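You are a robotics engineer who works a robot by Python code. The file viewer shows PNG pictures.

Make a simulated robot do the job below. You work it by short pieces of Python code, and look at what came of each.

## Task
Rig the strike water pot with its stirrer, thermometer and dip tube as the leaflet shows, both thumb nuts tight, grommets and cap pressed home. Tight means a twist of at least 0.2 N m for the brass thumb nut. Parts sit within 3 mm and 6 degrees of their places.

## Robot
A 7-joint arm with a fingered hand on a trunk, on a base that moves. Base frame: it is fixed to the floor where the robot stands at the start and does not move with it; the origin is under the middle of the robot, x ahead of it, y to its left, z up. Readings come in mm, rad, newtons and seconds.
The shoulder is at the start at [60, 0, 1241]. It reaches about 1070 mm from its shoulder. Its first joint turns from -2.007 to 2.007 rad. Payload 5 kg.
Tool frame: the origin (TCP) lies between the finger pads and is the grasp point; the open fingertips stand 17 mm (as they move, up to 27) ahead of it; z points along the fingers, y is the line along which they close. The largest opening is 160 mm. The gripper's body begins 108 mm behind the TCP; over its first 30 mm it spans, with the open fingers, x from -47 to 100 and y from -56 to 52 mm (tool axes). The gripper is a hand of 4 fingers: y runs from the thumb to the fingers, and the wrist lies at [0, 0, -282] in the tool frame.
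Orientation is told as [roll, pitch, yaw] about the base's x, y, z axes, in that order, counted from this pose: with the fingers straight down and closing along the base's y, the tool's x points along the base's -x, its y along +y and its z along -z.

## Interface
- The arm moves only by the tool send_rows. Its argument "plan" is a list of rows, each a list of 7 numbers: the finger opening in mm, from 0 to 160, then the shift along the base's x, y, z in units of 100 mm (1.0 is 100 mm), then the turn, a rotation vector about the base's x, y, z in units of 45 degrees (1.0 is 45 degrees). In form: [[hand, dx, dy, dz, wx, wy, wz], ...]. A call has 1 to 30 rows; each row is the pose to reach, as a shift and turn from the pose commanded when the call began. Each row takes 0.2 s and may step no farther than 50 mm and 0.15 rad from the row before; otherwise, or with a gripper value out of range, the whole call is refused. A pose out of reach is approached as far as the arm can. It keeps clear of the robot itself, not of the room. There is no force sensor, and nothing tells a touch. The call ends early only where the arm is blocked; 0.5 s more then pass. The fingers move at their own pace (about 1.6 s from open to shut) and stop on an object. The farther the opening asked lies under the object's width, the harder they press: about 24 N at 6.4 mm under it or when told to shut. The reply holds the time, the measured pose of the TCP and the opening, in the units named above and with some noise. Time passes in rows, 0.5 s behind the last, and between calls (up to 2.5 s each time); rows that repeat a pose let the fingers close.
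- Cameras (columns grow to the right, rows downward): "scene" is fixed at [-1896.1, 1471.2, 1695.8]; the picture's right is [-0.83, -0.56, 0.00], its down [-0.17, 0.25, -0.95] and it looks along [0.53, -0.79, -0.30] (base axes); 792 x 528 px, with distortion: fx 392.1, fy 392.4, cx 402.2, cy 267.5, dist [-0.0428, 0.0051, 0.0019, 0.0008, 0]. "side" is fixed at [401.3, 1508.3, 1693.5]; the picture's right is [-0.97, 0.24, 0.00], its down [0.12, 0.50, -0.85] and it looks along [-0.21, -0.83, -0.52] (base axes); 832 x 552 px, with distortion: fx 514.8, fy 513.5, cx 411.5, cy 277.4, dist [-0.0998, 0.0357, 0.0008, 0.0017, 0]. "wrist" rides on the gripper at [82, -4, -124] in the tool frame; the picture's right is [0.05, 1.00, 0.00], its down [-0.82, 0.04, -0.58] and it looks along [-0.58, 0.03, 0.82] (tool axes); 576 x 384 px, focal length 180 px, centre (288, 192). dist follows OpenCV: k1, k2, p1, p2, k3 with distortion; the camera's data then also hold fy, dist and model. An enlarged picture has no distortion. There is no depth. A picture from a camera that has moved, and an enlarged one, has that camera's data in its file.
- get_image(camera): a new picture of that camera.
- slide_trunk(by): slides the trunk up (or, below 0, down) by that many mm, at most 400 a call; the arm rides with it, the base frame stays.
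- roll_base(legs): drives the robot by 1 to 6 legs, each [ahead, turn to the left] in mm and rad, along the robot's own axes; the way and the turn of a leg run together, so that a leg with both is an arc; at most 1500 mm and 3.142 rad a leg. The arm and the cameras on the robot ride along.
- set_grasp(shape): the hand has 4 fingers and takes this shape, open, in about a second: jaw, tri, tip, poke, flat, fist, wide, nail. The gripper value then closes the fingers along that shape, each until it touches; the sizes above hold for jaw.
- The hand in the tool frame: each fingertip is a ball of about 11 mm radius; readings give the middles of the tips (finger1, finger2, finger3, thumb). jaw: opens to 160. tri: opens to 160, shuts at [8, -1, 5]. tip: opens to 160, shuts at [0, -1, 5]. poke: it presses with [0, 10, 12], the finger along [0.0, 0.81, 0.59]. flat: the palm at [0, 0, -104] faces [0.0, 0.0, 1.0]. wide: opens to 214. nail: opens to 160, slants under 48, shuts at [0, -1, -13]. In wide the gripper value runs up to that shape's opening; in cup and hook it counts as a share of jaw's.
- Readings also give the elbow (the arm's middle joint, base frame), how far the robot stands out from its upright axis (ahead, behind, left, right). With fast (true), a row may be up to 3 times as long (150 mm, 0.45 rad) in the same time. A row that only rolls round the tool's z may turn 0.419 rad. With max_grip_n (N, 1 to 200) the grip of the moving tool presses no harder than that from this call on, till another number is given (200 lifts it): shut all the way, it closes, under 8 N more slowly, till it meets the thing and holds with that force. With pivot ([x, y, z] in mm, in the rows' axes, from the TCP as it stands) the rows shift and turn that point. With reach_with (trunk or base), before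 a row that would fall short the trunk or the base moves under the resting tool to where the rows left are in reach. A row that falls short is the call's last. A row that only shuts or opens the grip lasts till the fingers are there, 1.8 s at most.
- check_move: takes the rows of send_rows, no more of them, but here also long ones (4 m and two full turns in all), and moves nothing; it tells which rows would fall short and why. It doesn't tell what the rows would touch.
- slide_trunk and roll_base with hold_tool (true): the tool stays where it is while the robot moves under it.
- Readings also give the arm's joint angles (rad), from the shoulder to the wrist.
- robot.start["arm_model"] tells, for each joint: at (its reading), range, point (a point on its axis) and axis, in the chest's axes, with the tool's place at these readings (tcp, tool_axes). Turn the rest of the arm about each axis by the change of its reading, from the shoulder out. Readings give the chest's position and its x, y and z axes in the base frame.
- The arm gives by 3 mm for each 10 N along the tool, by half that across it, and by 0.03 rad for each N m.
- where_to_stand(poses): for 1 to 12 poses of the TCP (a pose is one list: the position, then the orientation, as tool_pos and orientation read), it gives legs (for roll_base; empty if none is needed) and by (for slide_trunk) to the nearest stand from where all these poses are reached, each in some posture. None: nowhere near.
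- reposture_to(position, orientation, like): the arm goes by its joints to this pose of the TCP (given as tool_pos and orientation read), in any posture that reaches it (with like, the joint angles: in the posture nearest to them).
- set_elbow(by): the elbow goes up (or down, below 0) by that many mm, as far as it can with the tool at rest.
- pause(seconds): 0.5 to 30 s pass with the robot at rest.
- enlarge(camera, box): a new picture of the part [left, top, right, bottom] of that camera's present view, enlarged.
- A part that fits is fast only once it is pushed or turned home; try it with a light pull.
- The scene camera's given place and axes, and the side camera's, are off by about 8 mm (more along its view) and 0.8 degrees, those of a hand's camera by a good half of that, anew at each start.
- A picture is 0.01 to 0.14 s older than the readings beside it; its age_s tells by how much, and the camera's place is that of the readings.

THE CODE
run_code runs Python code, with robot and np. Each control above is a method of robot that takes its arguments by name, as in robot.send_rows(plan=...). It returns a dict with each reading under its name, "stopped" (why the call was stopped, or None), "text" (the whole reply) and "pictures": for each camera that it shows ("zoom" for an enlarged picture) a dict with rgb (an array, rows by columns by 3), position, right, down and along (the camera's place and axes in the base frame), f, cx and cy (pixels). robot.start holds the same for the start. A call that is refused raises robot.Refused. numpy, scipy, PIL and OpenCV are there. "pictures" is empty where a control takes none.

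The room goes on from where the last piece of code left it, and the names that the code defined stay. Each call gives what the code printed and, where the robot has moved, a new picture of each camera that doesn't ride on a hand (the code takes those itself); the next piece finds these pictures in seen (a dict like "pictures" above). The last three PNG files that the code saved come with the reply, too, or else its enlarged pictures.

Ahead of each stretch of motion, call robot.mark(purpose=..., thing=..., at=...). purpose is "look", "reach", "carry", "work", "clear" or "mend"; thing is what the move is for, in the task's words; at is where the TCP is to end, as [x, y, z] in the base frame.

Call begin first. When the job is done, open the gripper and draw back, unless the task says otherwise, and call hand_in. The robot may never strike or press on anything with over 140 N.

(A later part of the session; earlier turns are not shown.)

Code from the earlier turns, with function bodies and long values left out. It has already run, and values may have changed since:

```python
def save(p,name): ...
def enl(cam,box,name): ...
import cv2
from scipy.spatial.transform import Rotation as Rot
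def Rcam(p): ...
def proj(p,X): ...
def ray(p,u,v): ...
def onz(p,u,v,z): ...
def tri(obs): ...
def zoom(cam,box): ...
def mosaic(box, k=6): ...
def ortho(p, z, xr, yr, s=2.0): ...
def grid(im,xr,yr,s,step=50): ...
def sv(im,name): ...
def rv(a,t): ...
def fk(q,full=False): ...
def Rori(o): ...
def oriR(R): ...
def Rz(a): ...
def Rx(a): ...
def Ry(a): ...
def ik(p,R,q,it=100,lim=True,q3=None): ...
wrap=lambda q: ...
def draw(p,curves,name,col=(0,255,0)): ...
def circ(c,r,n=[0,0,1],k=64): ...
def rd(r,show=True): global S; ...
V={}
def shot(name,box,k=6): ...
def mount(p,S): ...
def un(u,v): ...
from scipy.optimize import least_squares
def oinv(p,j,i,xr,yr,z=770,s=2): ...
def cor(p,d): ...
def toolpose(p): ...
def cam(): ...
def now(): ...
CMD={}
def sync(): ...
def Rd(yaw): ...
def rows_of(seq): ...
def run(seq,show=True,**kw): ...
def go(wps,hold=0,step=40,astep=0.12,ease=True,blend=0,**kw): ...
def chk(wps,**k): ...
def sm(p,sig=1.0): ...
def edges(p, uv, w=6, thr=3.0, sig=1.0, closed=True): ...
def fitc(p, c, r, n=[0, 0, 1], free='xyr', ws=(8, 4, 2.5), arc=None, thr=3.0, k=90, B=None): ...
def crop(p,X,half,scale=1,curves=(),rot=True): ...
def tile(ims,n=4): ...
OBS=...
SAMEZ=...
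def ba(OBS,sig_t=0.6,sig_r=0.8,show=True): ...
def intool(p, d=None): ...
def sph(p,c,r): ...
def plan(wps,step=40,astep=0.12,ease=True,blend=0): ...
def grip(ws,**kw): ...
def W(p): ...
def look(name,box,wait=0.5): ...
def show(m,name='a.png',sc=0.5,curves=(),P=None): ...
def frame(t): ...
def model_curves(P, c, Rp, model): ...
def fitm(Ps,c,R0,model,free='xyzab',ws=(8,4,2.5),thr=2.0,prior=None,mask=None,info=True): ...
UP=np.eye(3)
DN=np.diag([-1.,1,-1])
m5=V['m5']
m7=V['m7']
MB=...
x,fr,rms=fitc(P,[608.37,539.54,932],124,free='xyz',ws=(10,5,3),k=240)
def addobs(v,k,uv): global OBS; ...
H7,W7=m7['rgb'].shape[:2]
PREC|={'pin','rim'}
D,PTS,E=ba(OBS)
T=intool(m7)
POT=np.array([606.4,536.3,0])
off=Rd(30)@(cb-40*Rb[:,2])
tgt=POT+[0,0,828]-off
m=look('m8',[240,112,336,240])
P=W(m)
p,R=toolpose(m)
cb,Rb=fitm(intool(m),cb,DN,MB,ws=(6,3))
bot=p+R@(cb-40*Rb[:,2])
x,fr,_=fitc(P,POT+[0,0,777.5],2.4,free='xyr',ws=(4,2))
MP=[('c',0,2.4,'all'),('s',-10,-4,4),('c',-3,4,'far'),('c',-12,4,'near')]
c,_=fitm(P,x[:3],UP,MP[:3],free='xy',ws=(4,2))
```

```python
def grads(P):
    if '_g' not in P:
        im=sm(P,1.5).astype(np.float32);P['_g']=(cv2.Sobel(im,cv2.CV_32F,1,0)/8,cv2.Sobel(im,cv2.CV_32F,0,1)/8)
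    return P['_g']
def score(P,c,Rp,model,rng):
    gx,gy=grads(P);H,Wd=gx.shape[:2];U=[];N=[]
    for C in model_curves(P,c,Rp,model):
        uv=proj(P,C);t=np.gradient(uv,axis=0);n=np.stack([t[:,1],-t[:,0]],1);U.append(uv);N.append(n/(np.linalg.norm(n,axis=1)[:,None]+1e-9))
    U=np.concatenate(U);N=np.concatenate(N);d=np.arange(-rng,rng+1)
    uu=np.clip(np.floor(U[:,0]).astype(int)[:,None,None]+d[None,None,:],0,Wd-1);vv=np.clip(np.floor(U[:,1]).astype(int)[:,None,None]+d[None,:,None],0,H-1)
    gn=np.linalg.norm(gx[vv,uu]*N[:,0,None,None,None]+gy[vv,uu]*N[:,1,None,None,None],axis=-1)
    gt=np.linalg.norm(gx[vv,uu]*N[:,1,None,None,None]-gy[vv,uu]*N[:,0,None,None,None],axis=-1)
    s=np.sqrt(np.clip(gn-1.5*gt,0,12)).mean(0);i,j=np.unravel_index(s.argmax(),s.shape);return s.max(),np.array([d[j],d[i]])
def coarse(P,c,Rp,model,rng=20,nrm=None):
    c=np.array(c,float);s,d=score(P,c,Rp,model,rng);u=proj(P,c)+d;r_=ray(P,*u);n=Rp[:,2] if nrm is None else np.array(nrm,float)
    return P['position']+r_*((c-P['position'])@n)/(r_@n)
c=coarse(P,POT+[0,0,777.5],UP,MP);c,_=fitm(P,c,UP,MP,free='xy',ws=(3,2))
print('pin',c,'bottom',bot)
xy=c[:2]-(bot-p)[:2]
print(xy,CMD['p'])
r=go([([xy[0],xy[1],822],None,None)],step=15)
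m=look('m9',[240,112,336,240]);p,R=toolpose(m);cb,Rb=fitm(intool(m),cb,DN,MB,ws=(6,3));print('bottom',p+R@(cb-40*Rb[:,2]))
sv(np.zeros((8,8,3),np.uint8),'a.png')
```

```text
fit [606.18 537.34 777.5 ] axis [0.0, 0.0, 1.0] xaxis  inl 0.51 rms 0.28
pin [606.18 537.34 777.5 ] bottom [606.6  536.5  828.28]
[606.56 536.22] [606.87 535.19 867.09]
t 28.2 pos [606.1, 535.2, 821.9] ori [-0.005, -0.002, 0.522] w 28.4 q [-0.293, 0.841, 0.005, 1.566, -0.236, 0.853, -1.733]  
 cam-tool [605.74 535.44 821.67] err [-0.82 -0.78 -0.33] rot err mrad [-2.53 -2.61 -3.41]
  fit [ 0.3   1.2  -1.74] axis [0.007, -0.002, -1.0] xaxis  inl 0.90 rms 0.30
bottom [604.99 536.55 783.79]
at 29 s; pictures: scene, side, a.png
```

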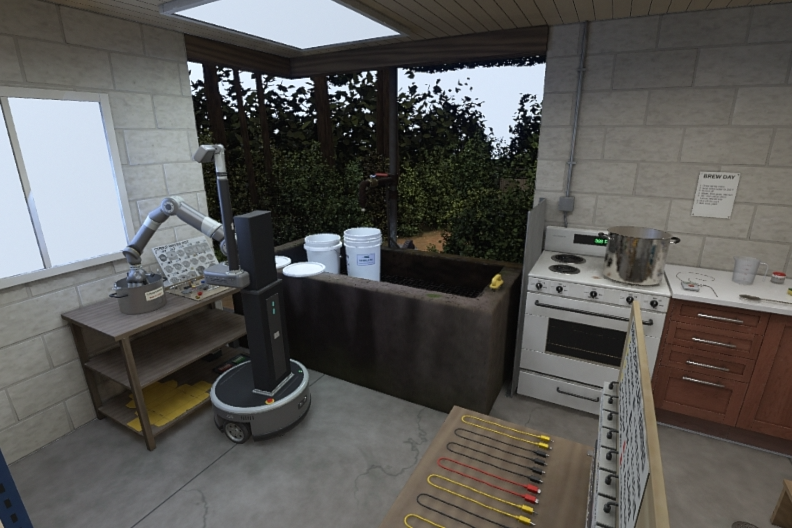

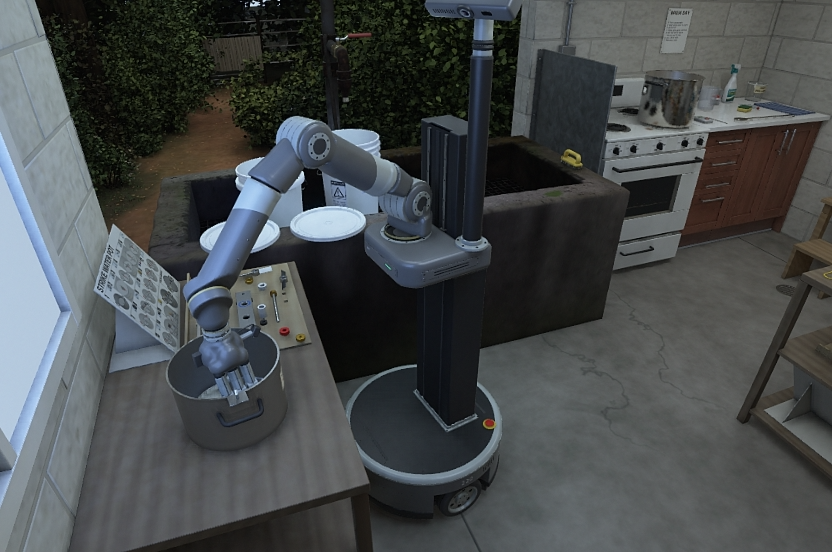

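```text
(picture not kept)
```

```python
xy=xy+[0.8,0.6]
r=go([([xy[0],xy[1],817],None,None),([xy[0],xy[1],809],None,None)],step=4,ease=False)
m=look('m10',[240,112,336,240],0);p,R=toolpose(m);cb2,Rb2=fitm(intool(m),cb,DN,MB,ws=(10,6,3));print('bottom',p+R@(cb2-40*Rb2[:,2]))
if np.linalg.norm(cb2-cb)<1.2:
    r=go([([xy[0],xy[1],802.5],None,None)],step=3.5,ease=False)
    m=look('m11',[240,112,336,240],0);p,R=toolpose(m);cb2,Rb2=fitm(intool(m),cb,DN,MB,ws=(10,6,3));print('bottom',p+R@(cb2-40*Rb2[:,2]))
show(m,sc=0.7)
```

```text
t 29.8 pos [604.9, 536.3, 809.3] ori [-0.005, -0.002, 0.522] w 28.4 q [-0.305, 0.866, -0.01, 1.559, -0.211, 0.833, -1.74]  
 cam-tool [605.21 537.04 808.74] err [-2.15  0.23 -0.26] rot err mrad [-1.56 -4.42 -2.22]
  fit [ 0.27  1.21 -1.6 ] axis [0.008, 0.012, -1.0] xaxis  inl 0.89 rms 0.29
bottom [605.09 537.64 770.34]
t 30.5 pos [605.4, 536.8, 803.1] ori [-0.005, -0.002, 0.522] w 28.4 q [-0.305, 0.878, -0.009, 1.555, -0.209, 0.822, -1.735]  
 cam-tool [605.85 535.88 802.02] err [-1.51 -0.94 -0.48] rot err mrad [-1.58 -4.14 -1.64]
  fit [ 0.15  0.87 -3.52] axis [-0.003, -0.002, -1.0] xaxis  inl 0.90 rms 0.31
bottom [605.28 536.51 765.53]
at 31 s; pictures: scene, side, a.png
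```

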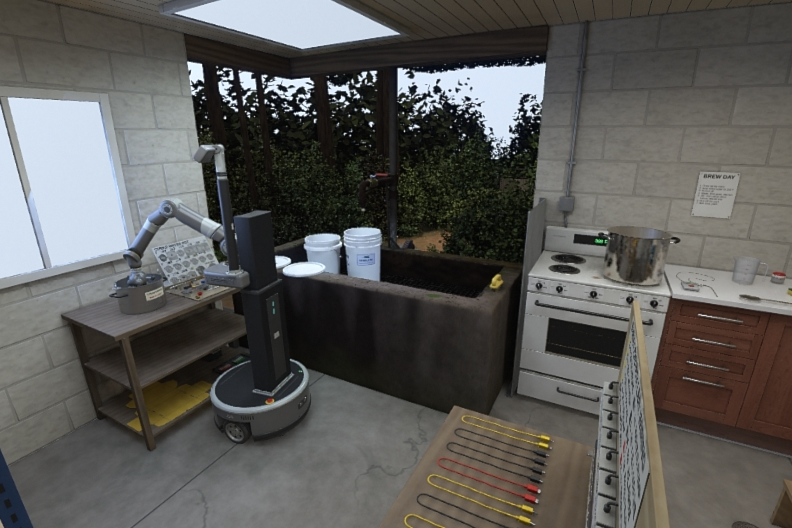

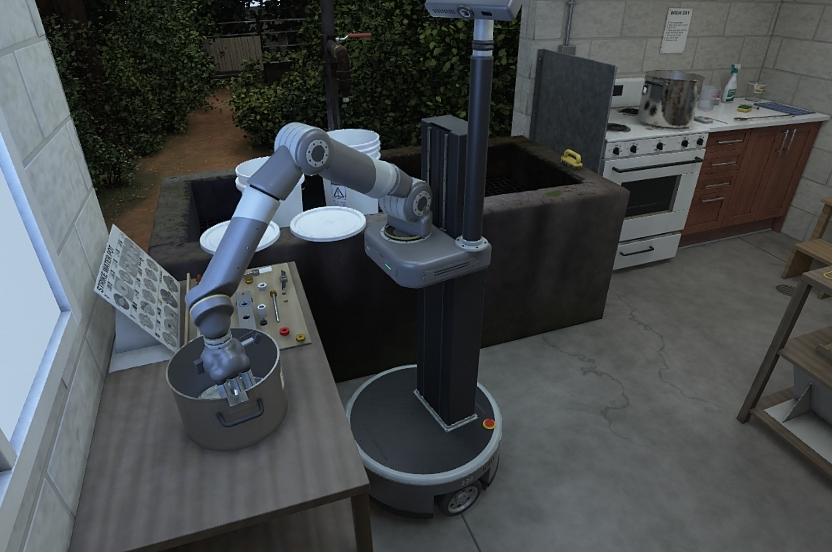

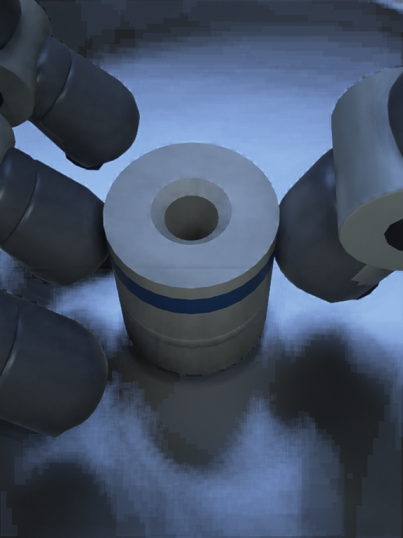

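```python
robot.mark(purpose='clear',thing='bottom bearing',at=[606,536,985])
r=grip([46,46],show=False)
r=go([([xy[0],xy[1],850],None,None),([xy[0],xy[1],985],None,None)],step=[25,40])
m=look('m12',[240,64,336,192]);P=W(m)
c=coarse(P,[606,536.5,805.5],UP,MB);c,_=fitm(P,c,UP,MB,free='xyz',ws=(4,2))
def planeview(T,x,yr=(-120,120),zr=(-110,25),s=4):
    jj,ii=np.meshgrid(np.arange(int((yr[1]-yr[0])*s)),np.arange(int((zr[1]-zr[0])*s)))
    X=np.stack([np.full(ii.shape,float(x)),yr[0]+(jj+.5)/s,zr[0]+(ii+.5)/s],-1);uv=proj(T,X).astype(np.float32)-.5
    im=cv2.remap(np.asarray(T['rgb']),uv[...,0],uv[...,1],cv2.INTER_LINEAR)
    for y in range(-120,121,20):
        j=int((y-yr[0])*s);cv2.line(im,(j,0),(j,im.shape[0]),(90,90,0),1);cv2.putText(im,str(y),(j+2,12),0,0.4,(255,255,0),1)
    for z in range(-120,41,20):
        i=int((z-zr[0])*s);cv2.line(im,(0,i),(im.shape[1],i),(90,90,0),1);cv2.putText(im,str(z),(2,i-2),0,0.4,(255,255,0),1)
    return im
T=intool(m7)
sv(np.hstack([planeview(T,13,(-110,0),(-70,25),5),planeview(T,42,(0,110),(-70,25),5)]),'a.png')
sv(np.vstack([grid(ortho(W(V[v]),790,(700,790),(90,350),5),(700,790),(90,350),5,20) for v in ('m2','m3')]),'b.png')
```

```text
t 34.0 pos [604.9, 537.0, 983.4] ori [-0.005, -0.003, 0.522] w 46.8 q [-0.316, 0.606, -0.026, 1.515, -0.314, 1.196, -1.857]  
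 cam-tool [606.13 537.89 982.42] err [-1.24  1.07 -2.58] rot err mrad [ 1.22 -5.32 -2.21]
  fit [605.48 535.57 804.72] axis [0.0, 0.0, 1.0] xaxis  inl 0.78 rms 0.22
at 34 s; pictures: scene, side, a.png, b.png
```

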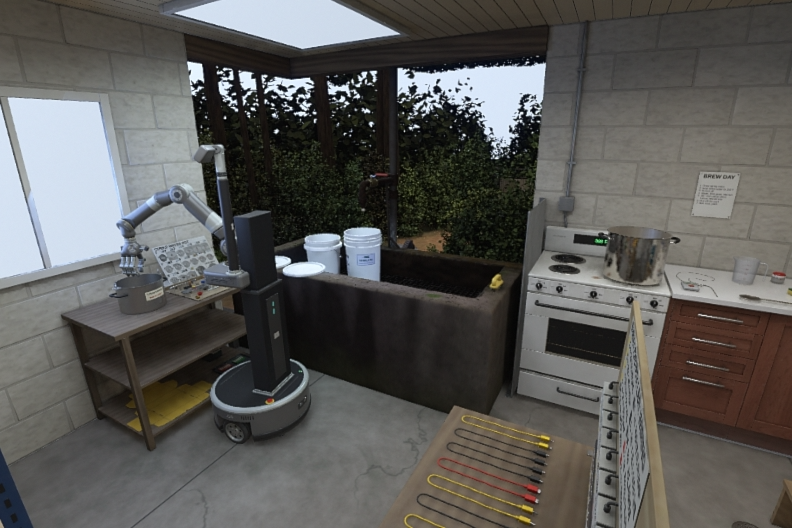

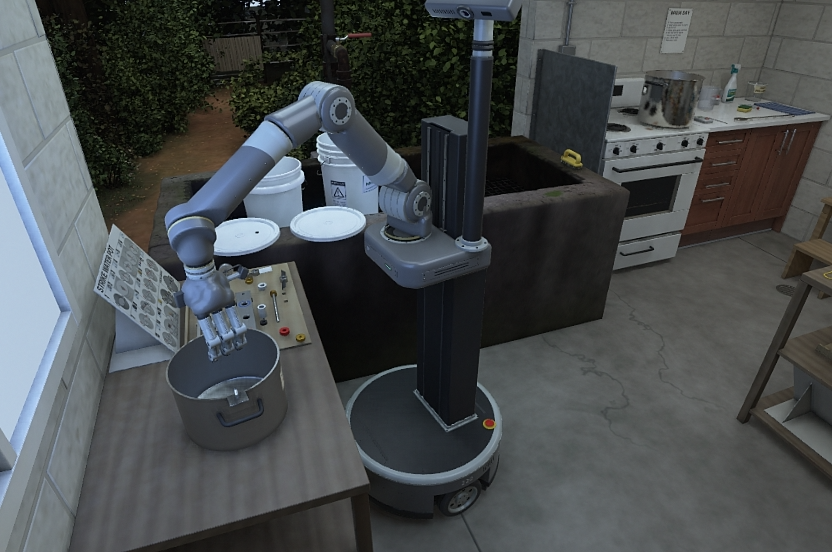

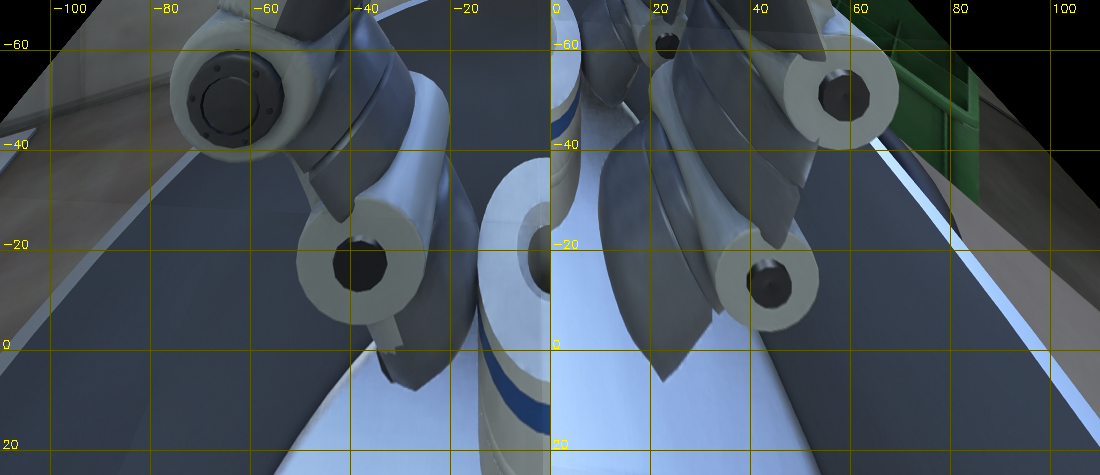

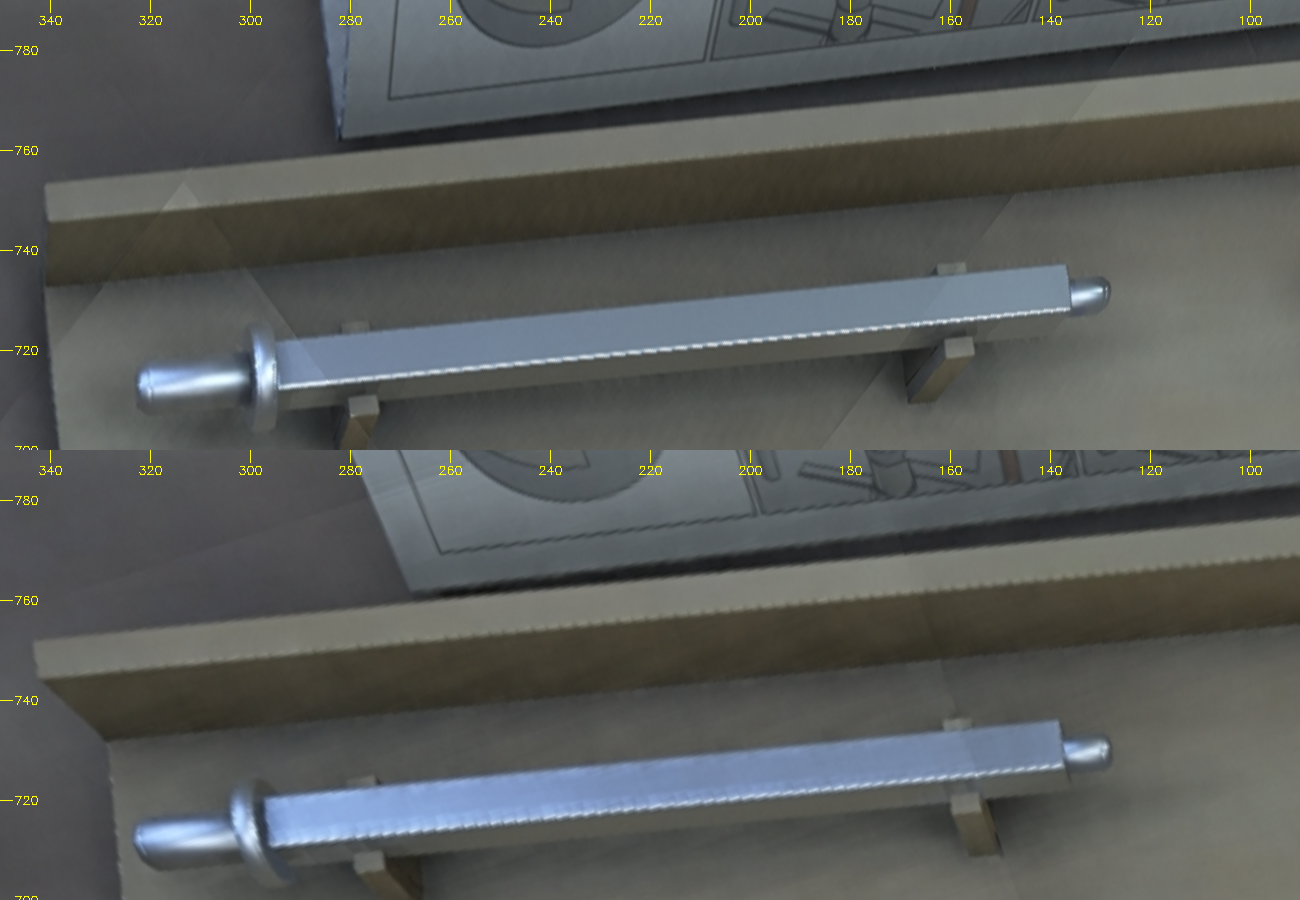

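```python
a=dict(wti=(47,221),wto=(45,184),wb=(46,287),s1=(1066,265),s2=(1071,308),s3=(276,341),s4=(280,388),tip=(1110,292),jou=(137,385),cr1=(959,346),cr2=(364,404),leaf=(341,139))
b=dict(wti=(38,230),wto=(33,191),wb=(107,291),s1=(1059,270),s2=(1062,314),s3=(264,348),s4=(269,395),tip=(1112,300),jou=(133,393),cr1=(965,352),cr2=(368,411))
def WE(v): return cor(W(V[v]),E[v]) if v in E else W(V[v])
for k in b:
    X,e=tri([(WE(v),*oinv(W(V[v]),*d[k],(700,790),(90,350),790,5)) for v,d in (('m2',a),('m3',b))]);PTS[k]=X;print(k,X,np.round(e[0],2))
sv(np.vstack([grid(ortho(WE(v),790,(720,810),(-175,85),5),(720,810),(-175,85),5,20) for v in ('m0','m3','m4')]),'b.png')
```

```text
wti [742.84 340.5  794.44] 0.21
wto [749.88 340.93 795.33] 0.02
wb [742.82 340.03 769.83] 0.08
s1 [734.93 138.13 793.73] 0.09
s2 [725.96 137.45 794.39] 0.01
s3 [718.83 295.21 795.32] 0.03
s4 [709.69 294.38 794.98] 0.04
tip [730.82 128.   790.68] 0.21
jou [711.24 322.54 792.7 ] 0.15
cr1 [720.89 157.59 789.32] 0.05
cr2 [708.83 276.94 789.97] 0.11
at 34 s; pictures: b.png
```

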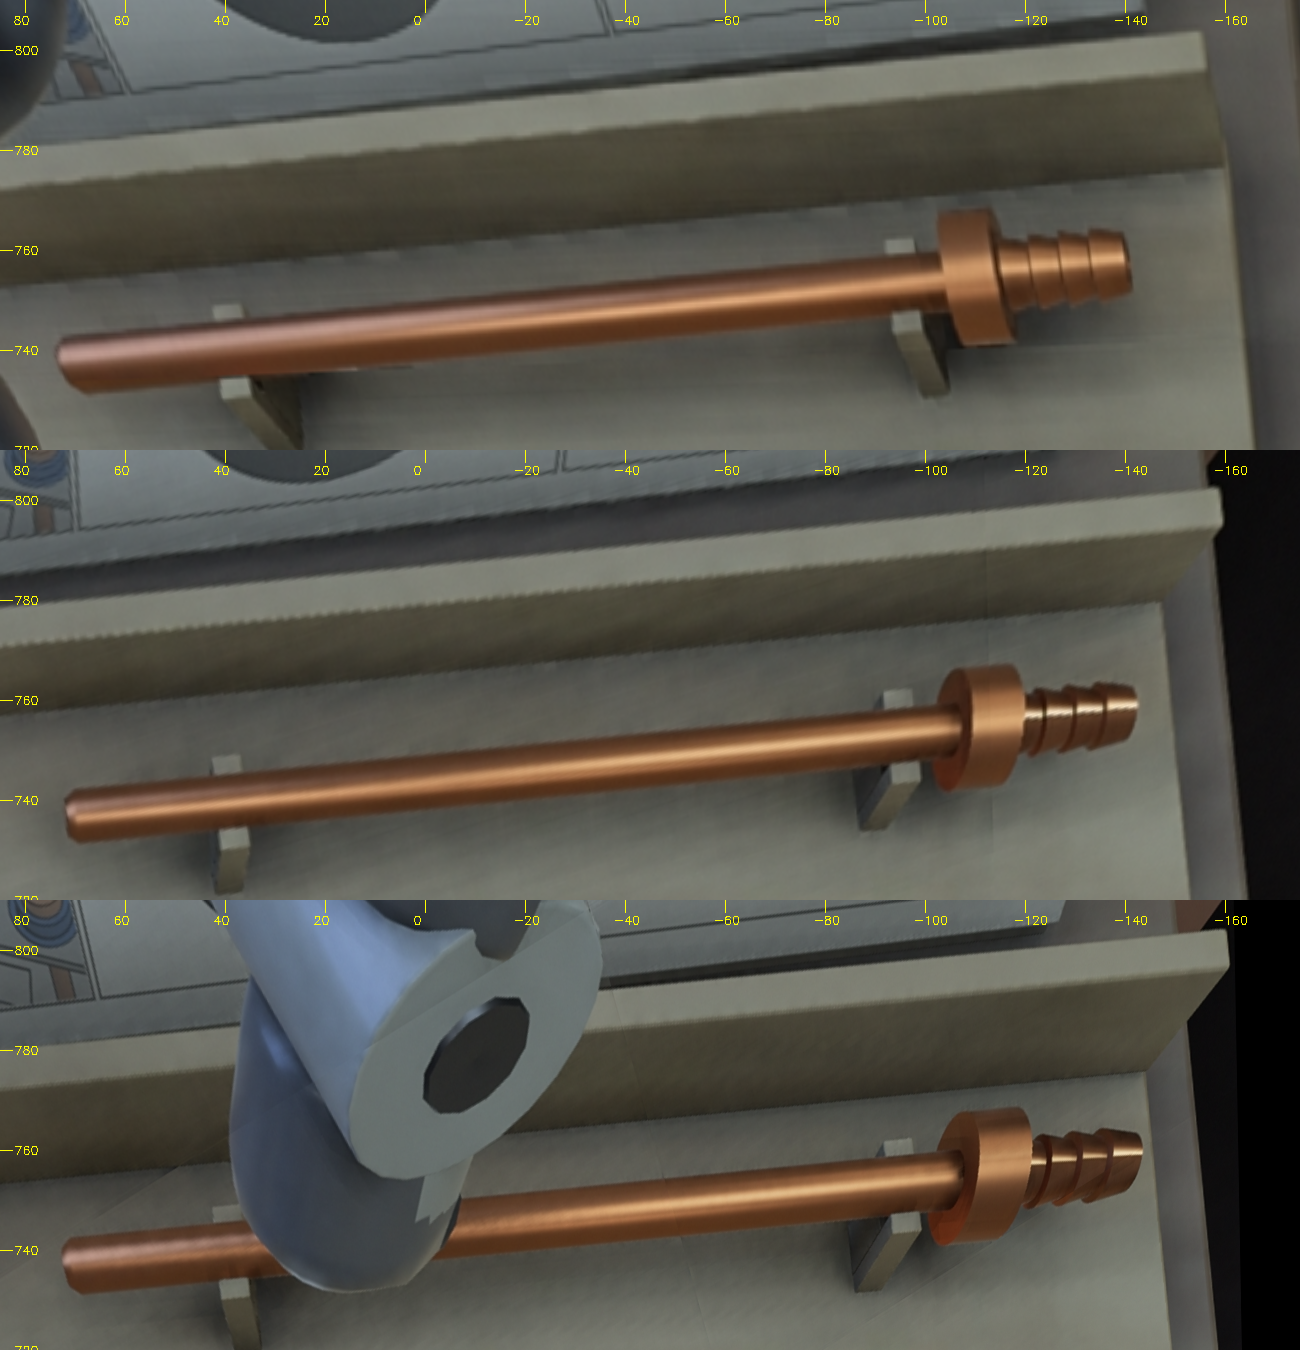

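```python
def chk(wps,**k):
    seq=plan(wps,step=k.get('step',120),astep=k.get('astep',0.4),ease=False)
    t=robot.check_move(plan=rows_of(seq)[:30])['text'];print(t[:600])
chk([([680,250,1000],Rd(70),None),([728,160,900],Rd(96),None),([728,160,795],Rd(96),None)])
chk([([680,250,1000],Rd(70),None),([728,160,900],Rx(30)@Rd(96),None),([728,160,795],Rx(30)@Rd(96),None)])
def chest():
    return np.array(S['chest position']),np.array(S['chest axes']).T
def ikw(p,R,q,**k):
    c,A=chest();return ik(A.T@(np.array(p,float)-c),A.T@R,q,**k)
for q3 in (-0.8,-0.4,0,0.4,0.8):
    print(q3,ikw([728,160,795],Rd(96),[0.3,1,q3,1.4,-.2,.8,-3.0],q3=q3,lim=False),ikw([728,160,795],Ry(-15)@Rx(30)@Rd(96),[0.3,1,q3,1.4,-.2,.8,-3.0],q3=q3,lim=False))
sv(np.vstack([np.hstack([planeview(intool(V[v]),13,(-120,0),(-100,25),3),planeview(intool(V[v]),42,(0,120),(-100,25),3)]) for v in ('m3','m4')]),'a.png')
```

```text
would fall short: row 4, 5 (row 4: joint 7 at its end (1 is at the shoulder); short by 24.0 mm and 0.07 rad; another posture of the arm reaches the last pose; with reach_with the robot looks for a place from which the rows are in reach)
fingertips at the last pose, as now bent (base frame): [[698.0, 126.0, 789.0], [693.0, 156.0, 790.0], [690.0, 186.0, 789.0], [763.0, 163.0, 792.0]]
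would fall short: row 5, 6 (row 5: joint 7 at its end (1 is at the shoulder); short by 55.0 mm and 0.262 rad; another posture of the arm reaches the last pose; with reach_with the robot looks for a place from which the rows are in reach)
fingertips at the last pose, as now bent (base frame): [[698.0, 134.0, 773.0], [693.0, 159.0, 789.0], [690.0, 186.0, 803.0], [763.0, 165.0, 794.0]]
-0.8 (array([-0.15,  1.13, -0.8 ,  1.44,  0.6 ,  1.13, -4.17]), 0) (array([ 0.05,  1.17, -0.8 ,  1.56,  1.11,  1.49, -4.98]), 0)
-0.4 (array([ 0.09,  0.99, -0.4 ,  1.44,  0.22,  0.94, -3.87]), 0) (array([ 0.31,  1.01, -0.4 ,  1.56,  0.92,  1.15, -4.81]), 0)
0 (array([ 0.35,  0.94, -0.  ,  1.44, -0.23,  0.88, -3.55]), 0) (array([ 0.59,  0.97, -0.  ,  1.56,  0.66,  0.9 , -4.58]), 0)
0.4 (array([ 0.61,  0.99,  0.4 ,  1.44, -0.72,  0.94, -3.27]), 0) (array([ 0.88,  1.01,  0.4 ,  1.56,  0.23,  0.73, -4.24]), 0)
0.8 (array([ 0.85,  1.13,  0.8 ,  1.44, -1.22,  1.13, -3.08]), 0) (array([ 1.14,  1.17,  0.8 ,  1.56, -0.43,  0.7 , -3.75]), 0)
at 34 s; pictures: scene, side, a.png
```

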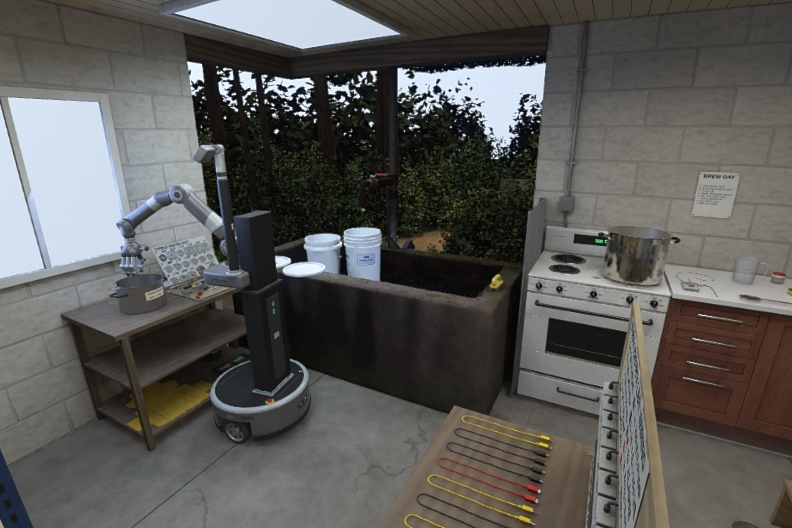

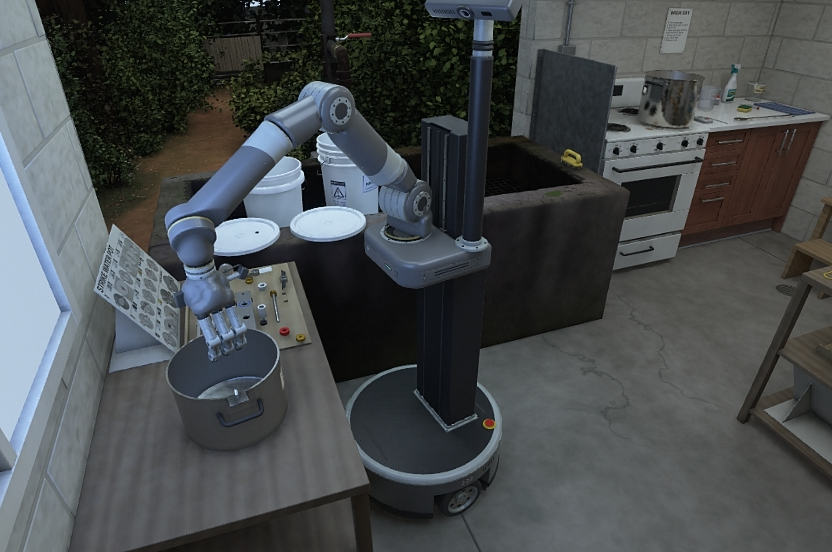

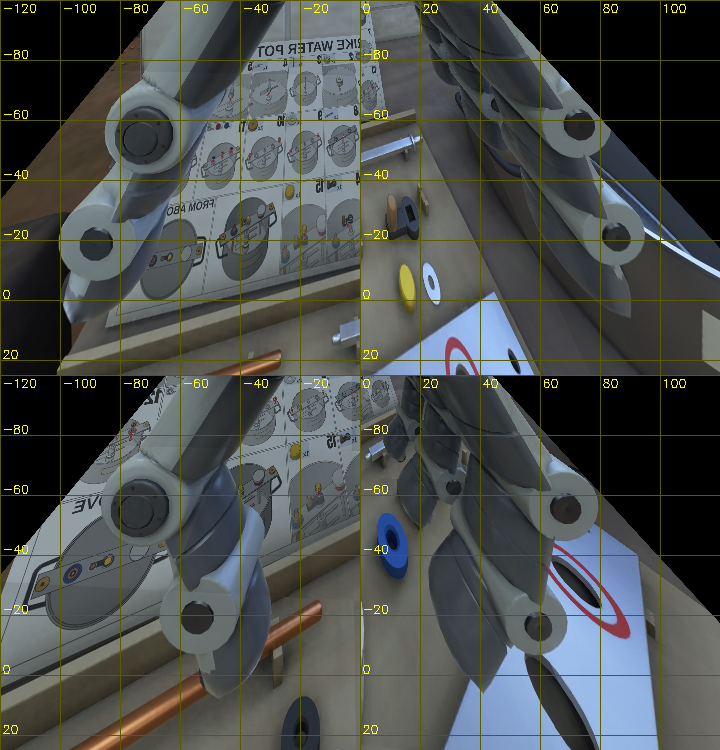

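```python
def repost(p,R,like):
    r=rd(robot.reposture_to(position=[float(v) for v in p],orientation=[float(v) for v in oriR(R)],like=[float(v) for v in like]))
    CMD.update(p=np.array(p,float),R=R);pp,RR=now();print(' err',pp-CMD['p'],Rot.from_matrix(RR@R.T).as_rotvec()*1000);return r
def shape(s):
    r=rd(robot.set_grasp(shape=s));CMD['w']=160;print(r['fingertips']);return r
RT=Rz(5.8)
def Rrod(al,be): return RT@Ry(-be)@Rx(al)@Rd(90)
robot.mark(purpose='reach',thing='stirrer shaft',at=[729,150,793])
r=repost([700,140,905],Rrod(25,13),[0.59,0.8,0,1.6,0.6,0.95,1.8])
r=shape('tip')
m=look('m13',[96,0,576,320]);show(m,sc=0.42)
p,R=now();z=zoom('side',[165,195,305,335]);save(z,'b.png')
```

```text
t 40.6 pos [699.6, 139.8, 904.7] ori [-0.251, -0.422, 1.777] w 45.5 q [0.511, 0.73, -0.124, 1.63, 0.449, 1.08, 1.871]  
 err [ 0.58  0.75 -0.15] [-3.25  0.24  0.07]
t 41.5 pos [699.5, 139.7, 904.7] ori [-0.248, -0.42, 1.78] w 159.4 q [0.511, 0.73, -0.124, 1.63, 0.449, 1.08, 1.871]  
[[30.0, 115.8, -7.7], [-0.6, 88.9, 7.2], [-30.1, 116.5, -8.4], [-0.1, -88.5, 6.0]]
at 42 s; pictures: scene, side, a.png, b.png
```

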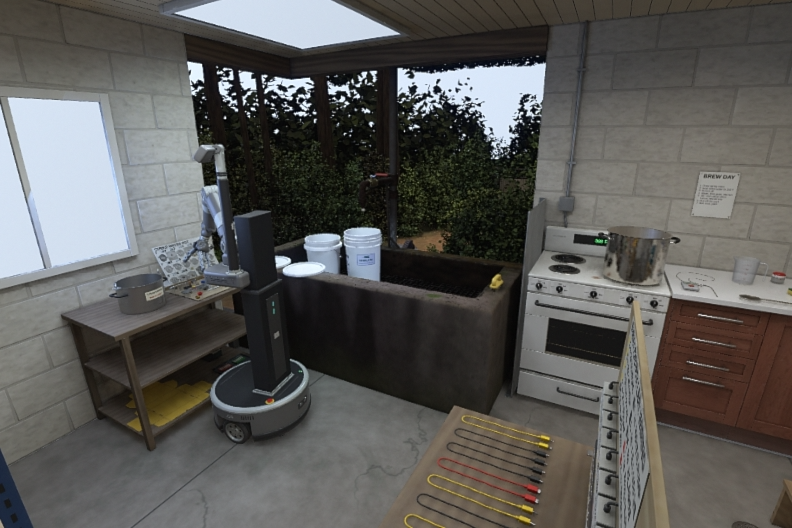

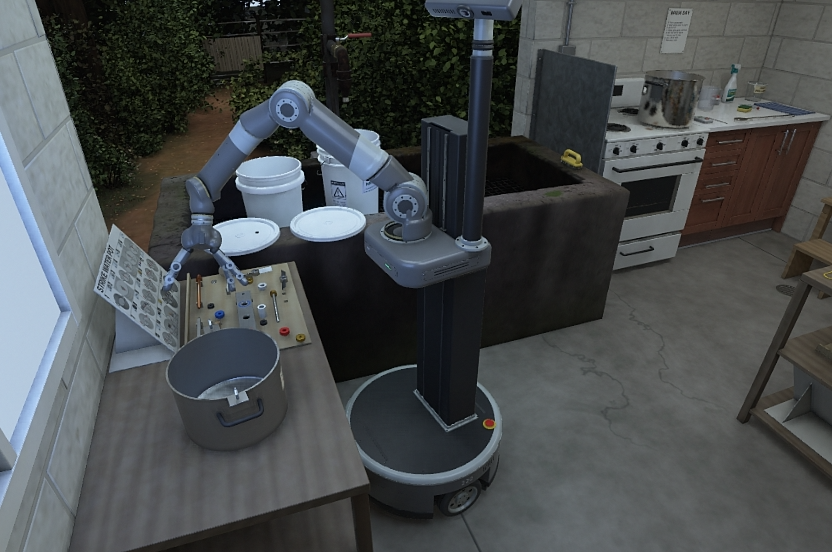

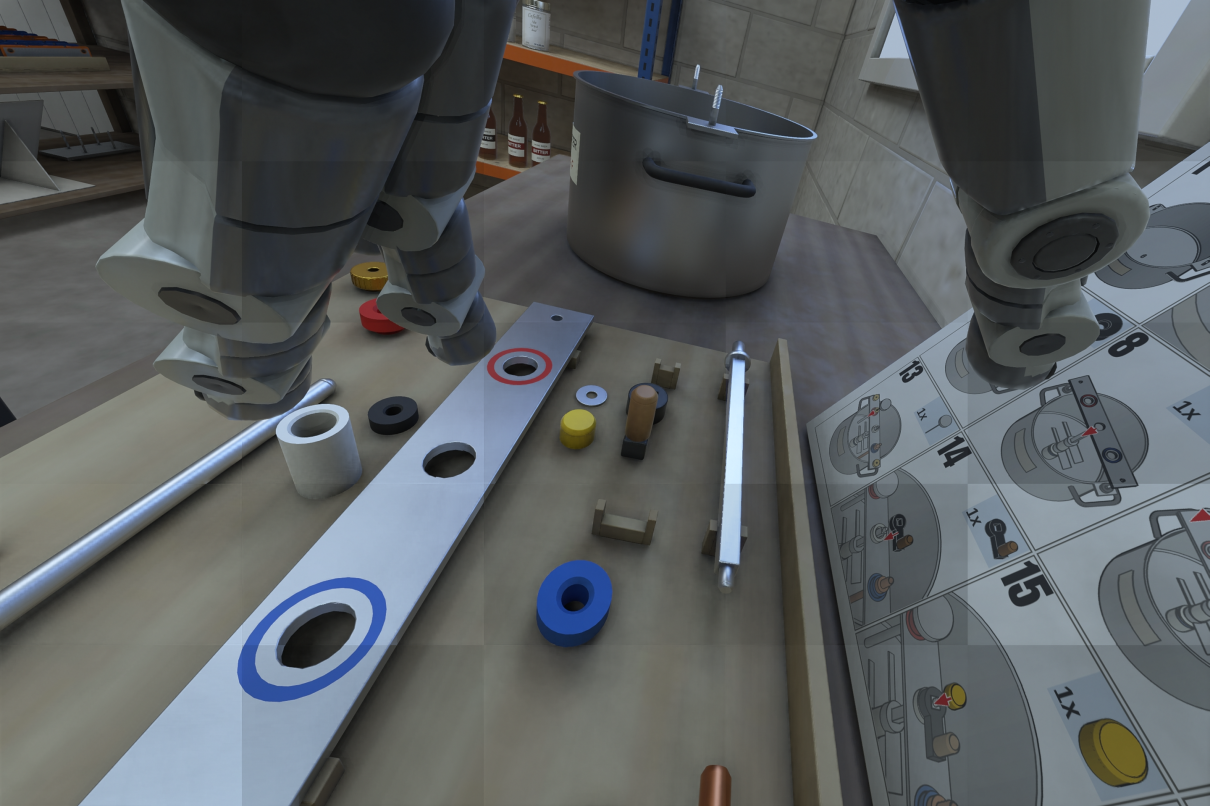

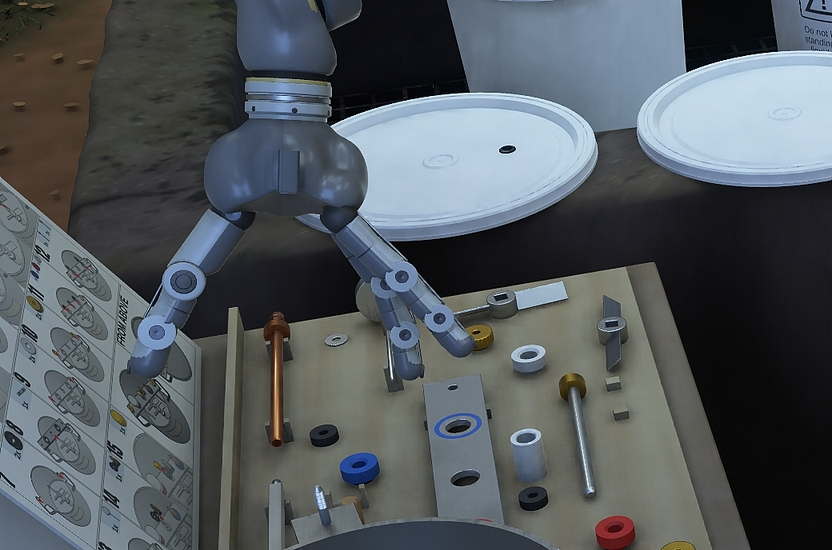

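```python
print(S['fingertips'])
RAD=dict(gblue=14.5,gred=14.5,gwh=14.5,rubR=11,rubL=11,washR=10,washL=10,hr=4,hl=4,rr=18.8,spacer=12)
def autoobs(v,keys,rng=25):
    P=W(V[v]);ims=[]
    for k in keys:
        M=[('c',0,RAD[k],'all')];c=coarse(P,PTS[k],UP,M,rng);x,fr,rms=fitc(P,c,RAD[k],ws=(4,3,2));print(v,k,x,x[:3]-PTS[k],round(fr,2),round(rms,2))
        if fr>0.5 and abs(x[3]-RAD[k])<0.5: addobs(v,k,proj(P,x[:3]))
autoobs('m13',['gblue','rubL','washL','hl','rr','spacer'])
m13=V['m13'];H,Wd=m13['rgb'].shape[:2]
P=W(m13)
sv(tile([crop(P,X,65,3,[X]) for X in (PTS['studL'],[644.5,402,961.3],PTS['s1'],PTS['s3'])]),'a.png')
D,PTS2,E=ba(OBS);PTS.update(PTS2)
print({k:PTS[k].round(1).tolist() for k in ('pin','rim','washL','gblue')})
```

```text
[[29.7, 124.2, -13.5], [0.3, 89.5, 7.7], [-30.1, 124.0, -14.6], [0.3, -93.4, 4.1]]
m13 gblue [672.13 110.75 785.44  14.43] [ 0.65 -1.    0.  ] 0.96 0.13
m13 rubL [538.44 178.19 777.68  10.93] [ 1.09 -0.77  0.  ] 0.92 0.11
m13 washL [626.52 238.49 771.52   9.93] [ 0.91 -1.4   0.  ] 0.99 0.09
m13 hl [575.1  292.69 785.3    3.84] [ 0.83 -1.21  0.  ] 0.77 0.13
m13 rr [581.01 231.26 785.6   18.85] [ 0.71 -0.95  0.  ] 1.0 0.07
m13 spacer [539.33 137.58 805.57  11.97] [ 1.09 -0.96  0.  ] 0.88 0.17
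mount [-2.47 -0.96  0.22  2.59  6.16 12.26 -0.57] sd [0.86 1.34 1.86 0.97 1.04 1.1  1.31] rms 0.4376048982993607
{'m0': [-0.58, -0.57, 0.15, 0.72, 0.25, -1.06], 'm1': [-0.48, 0.26, -0.61, -0.11, -0.56, 0.36], 'm13': [0.06, 0.14, 0.03, -0.05, 0.19, -0.3], 'm2': [0.18, -0.14, -0.31, 0.15, -0.15, -0.3], 'm3': [0.39, 0.64, 0.46, -0.82, -0.2, -0.19], 'm4': [0.26, 0.15, -0.07, -0.04, 0.37, 2.01], 'm5': [-0.16, 0.14, 0.0, 0.03, -0.08, 0.04], 'm7': [0.18, -0.74, 0.32, 0.14, 0.26, 0.17]}
{'pin': [606.9, 536.9, 776.4], 'rim': [606.7, 536.6, 931.2], 'washL': [626.1, 240.1, 770.4], 'gblue': [672.0, 112.0, 784.5]}
at 42 s; pictures: a.png
```

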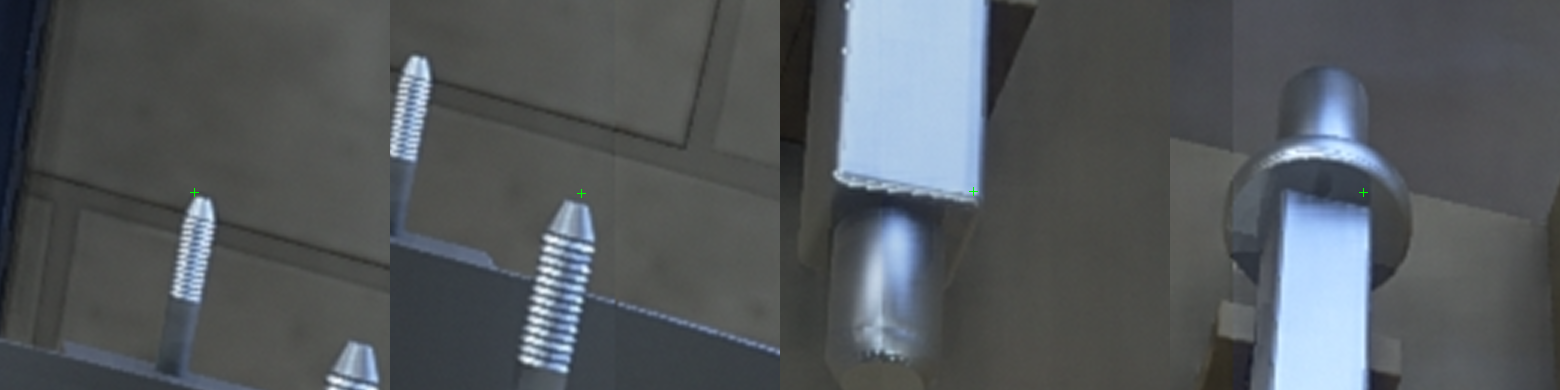

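```python
_mc=model_curves
def model_curves(P,c,Rp,model):
    cl=(P['position']-c)@Rp;M=[]
    for it in model:
        if it[0]=='q':   # visible long edges of a square bar
            _,z0,z1,h=it
            for sx in(-1,1):
                for sy in(-1,1):
                    if cl[0]*sx>h or cl[1]*sy>h: M.append(('l',(sx*h,sy*h,z0),(sx*h,sy*h,z1)))
        elif it[0]=='e': # visible end edges of a square bar
            _,z,h=it
            for a,s in((0,1),(0,-1),(1,1),(1,-1)):
                if cl[a]*s>h: M.append(('l',(s*h,-h*.8,z),(s*h,h*.8,z)) if a==0 else ('l',(-h*.8,s*h,z),(h*.8,s*h,z)))
        else: M.append(it)
    return _mc(P,c,Rp,M)
# freeze the topology during one fit
def fitm(Ps,c,R0,model,free='xyzab',ws=(8,4,2.5),thr=2.0,prior=None,mask=None,info=True):
    if isinstance(Ps,dict): Ps=[Ps]
    x=np.r_[np.array(c,float),0,0,0];x0=x.copy();idx=['xyzabc'.index(a) for a in free]
    def pose(y): return y[:3],Rot.from_rotvec(y[3:]/100).as_matrix()@R0
    s=None
    for w in ws:
        Es=[];cc,RR=pose(x)
        for P in Ps:
            cs=model_curves(P,cc,RR,model);z=[edges(P,proj(P,C),w,thr,closed=False) for C in cs]
            e,nn,ok=[np.concatenate([q[i] for q in z]) for i in range(3)]
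            if mask is not None: ok&=mask(P,e)
            Es.append((e,nn,ok,(np.concatenate(cs)-cc)@RR))
        def res(v):
            y=x.copy();y[idx]=v;o=[];c2,R2=pose(y)
            for P,(e,nn,ok,L) in zip(Ps,Es): o.append(((proj(P,c2+L@R2.T)-e)*nn).sum(1)[ok])
            pr=[] if prior is None else ((y-x0)/np.array(prior))[idx]
            return np.r_[np.concatenate(o),pr]
        if sum(q[2].sum() for q in Es)<8: print('fit lost');break
        s=least_squares(res,x[idx],loss='cauchy',f_scale=max(0.6,w/5));x[idx]=s.x
    c,Rp=pose(x)
    if s is None: return c,Rp
    good=np.abs(s.fun)<1.0;N=sum(len(q[2]) for q in Es)
    global INL;INL=good.sum()/N
    if info: print('  fit',c,'axis',Rp[:,2].round(3).tolist(),'xaxis' if 'c' in free else '',Rp[:,0].round(3).tolist() if 'c' in free else '','inl %.2f rms %.2f'%(INL,np.sqrt(np.mean(s.fun[good]**2))))
    return c,Rp
def fr_z(z,x):
    z=np.array(z,float);z/=np.linalg.norm(z);x=np.array(x,float);x-=z*(x@z);x/=np.linalg.norm(x);return np.stack([x,np.cross(z,x),z],1)
MS=[('q',-155,-80,4.5),('q',-80,-1,4.5),('e',0,4.5),('s',2,6,3),('s',-182,-166,4.8)]
cs,Rs=fitm([WE('m13'),WE('m2'),WE('m3')],[730.9,137.8,789.2],fr_z([16.1,-157,0],[0,0,1]),MS,free='xyzab',ws=(5,3,2))
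P=WE('m13')
for k in ('wti','wto','wb','cr1','cr2','jou','tip'):
    X,e=tri([(WE(v),*oinv(cor(V[v],[-2.4,-1.03,-0.83,2.24,5.92,12.52,-0.49]),*d[k],(700,790),(90,350),790,5)) for v,d in (('m2',a),('m3',b))]);PTS[k]=X;print(k,X,(X-cs)@Rs)
wl=[PTS['wti']+RT@[0,-t,0] for t in (50,300)]
sv(crop(P,cs+[0,40,0],350,1.2,model_curves(P,cs,Rs,MS)+[wl]),'a.png')
```

```text
fit [731.42 138.36 786.33] axis [0.102, -0.995, -0.008]   inl 0.43 rms 0.29
wti [743.32 340.84 793.45] [   5.65  -32.46 -200.26]
wto [750.37 341.27 794.34] [   6.58  -39.5  -199.98]
wb [743.29 340.36 768.84] [ -18.96  -32.52 -199.58]
cr1 [721.39 157.86 788.39] [  1.85   8.   -20.44]
cr2 [709.32 277.25 789.  ] [   1.47    7.83 -140.43]
jou [711.72 322.87 791.72] [   3.84    0.8  -185.59]
tip [731.34 128.27 789.76] [ 3.51  1.13 10.01]
at 42 s; pictures: a.png
```

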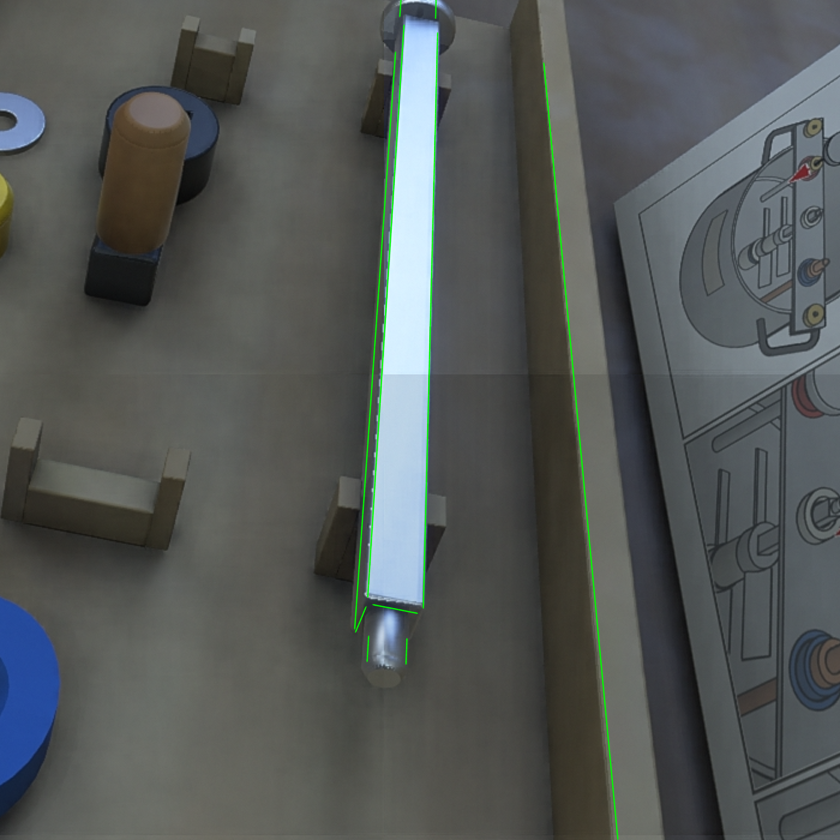

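```python
MS=[('q',-155,-80,5),('q',-80,-1,5),('e',0,5),('s',2,6,3.2),('s',-182,-166,5)]
cs,Rs=fitm([WE('m13'),WE('m2'),WE('m3')],[731.1,138,788.5],fr_z([16.1,-157,0],[0,0,1]),MS,free='xyzab',ws=(4,3,2))
ax=RT@[0,-1,0];nx=RT@[1,0,0]
g=np.array([cs[0],cs[1],0])-8*ax
Rg=Rrod(8,3)
r=go([(g-8*nx+[0,0,860],Rrod(14,6),16),(g-2*nx+[0,0,816],Rg,16)],step=[12,10],hold=0)
m=look('m14',[192,128,384,256]);P=W(m);print(S['fingertips'],toolpose(m)[0]-CMD['p'])
p,R=toolpose(m);tips=[p+R@t for t in S['fingertips']]
print('thumb rel shaft',(tips[3]-cs)@nx,tips[3][2],'finger',(tips[1]-cs)@nx,tips[1][2],'spare z',tips[0][2],tips[2][2])
show(m,sc=0.8,P=P,curves=model_curves(P,cs,Rs,MS)+[wl,sph(P,tips[3],13),sph(P,tips[1],11)])
z=zoom('side',[165,245,265,335]);save(z,'b.png')
```

```text
fit [730.87 138.01 788.77] axis [0.102, -0.995, -0.007]   inl 0.38 rms 0.27
t 44.7 pos [727.8, 144.8, 815.3] ori [-0.057, -0.141, 1.68] w 21.3 q [0.229, 0.934, -0.314, 1.463, 0.302, 0.972, 2.241]  
 cam-tool [728.58 145.2  815.19] err [ 0.51 -0.57 -0.81] rot err mrad [ 2.87 -1.62  2.29]
[[30.5, 123.9, -14.1], [0.7, 17.9, 5.9], [-29.9, 124.3, -15.1], [0.4, -20.5, 3.5]] [ 0.51 -0.46 -0.71]
thumb rel shaft 19.121568353706884 812.8936277434702 finger -19.089966163033814 808.3895632193587 spare z 818.1678867704192 827.692789088814
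at 45 s; pictures: scene, side, a.png, b.png
```

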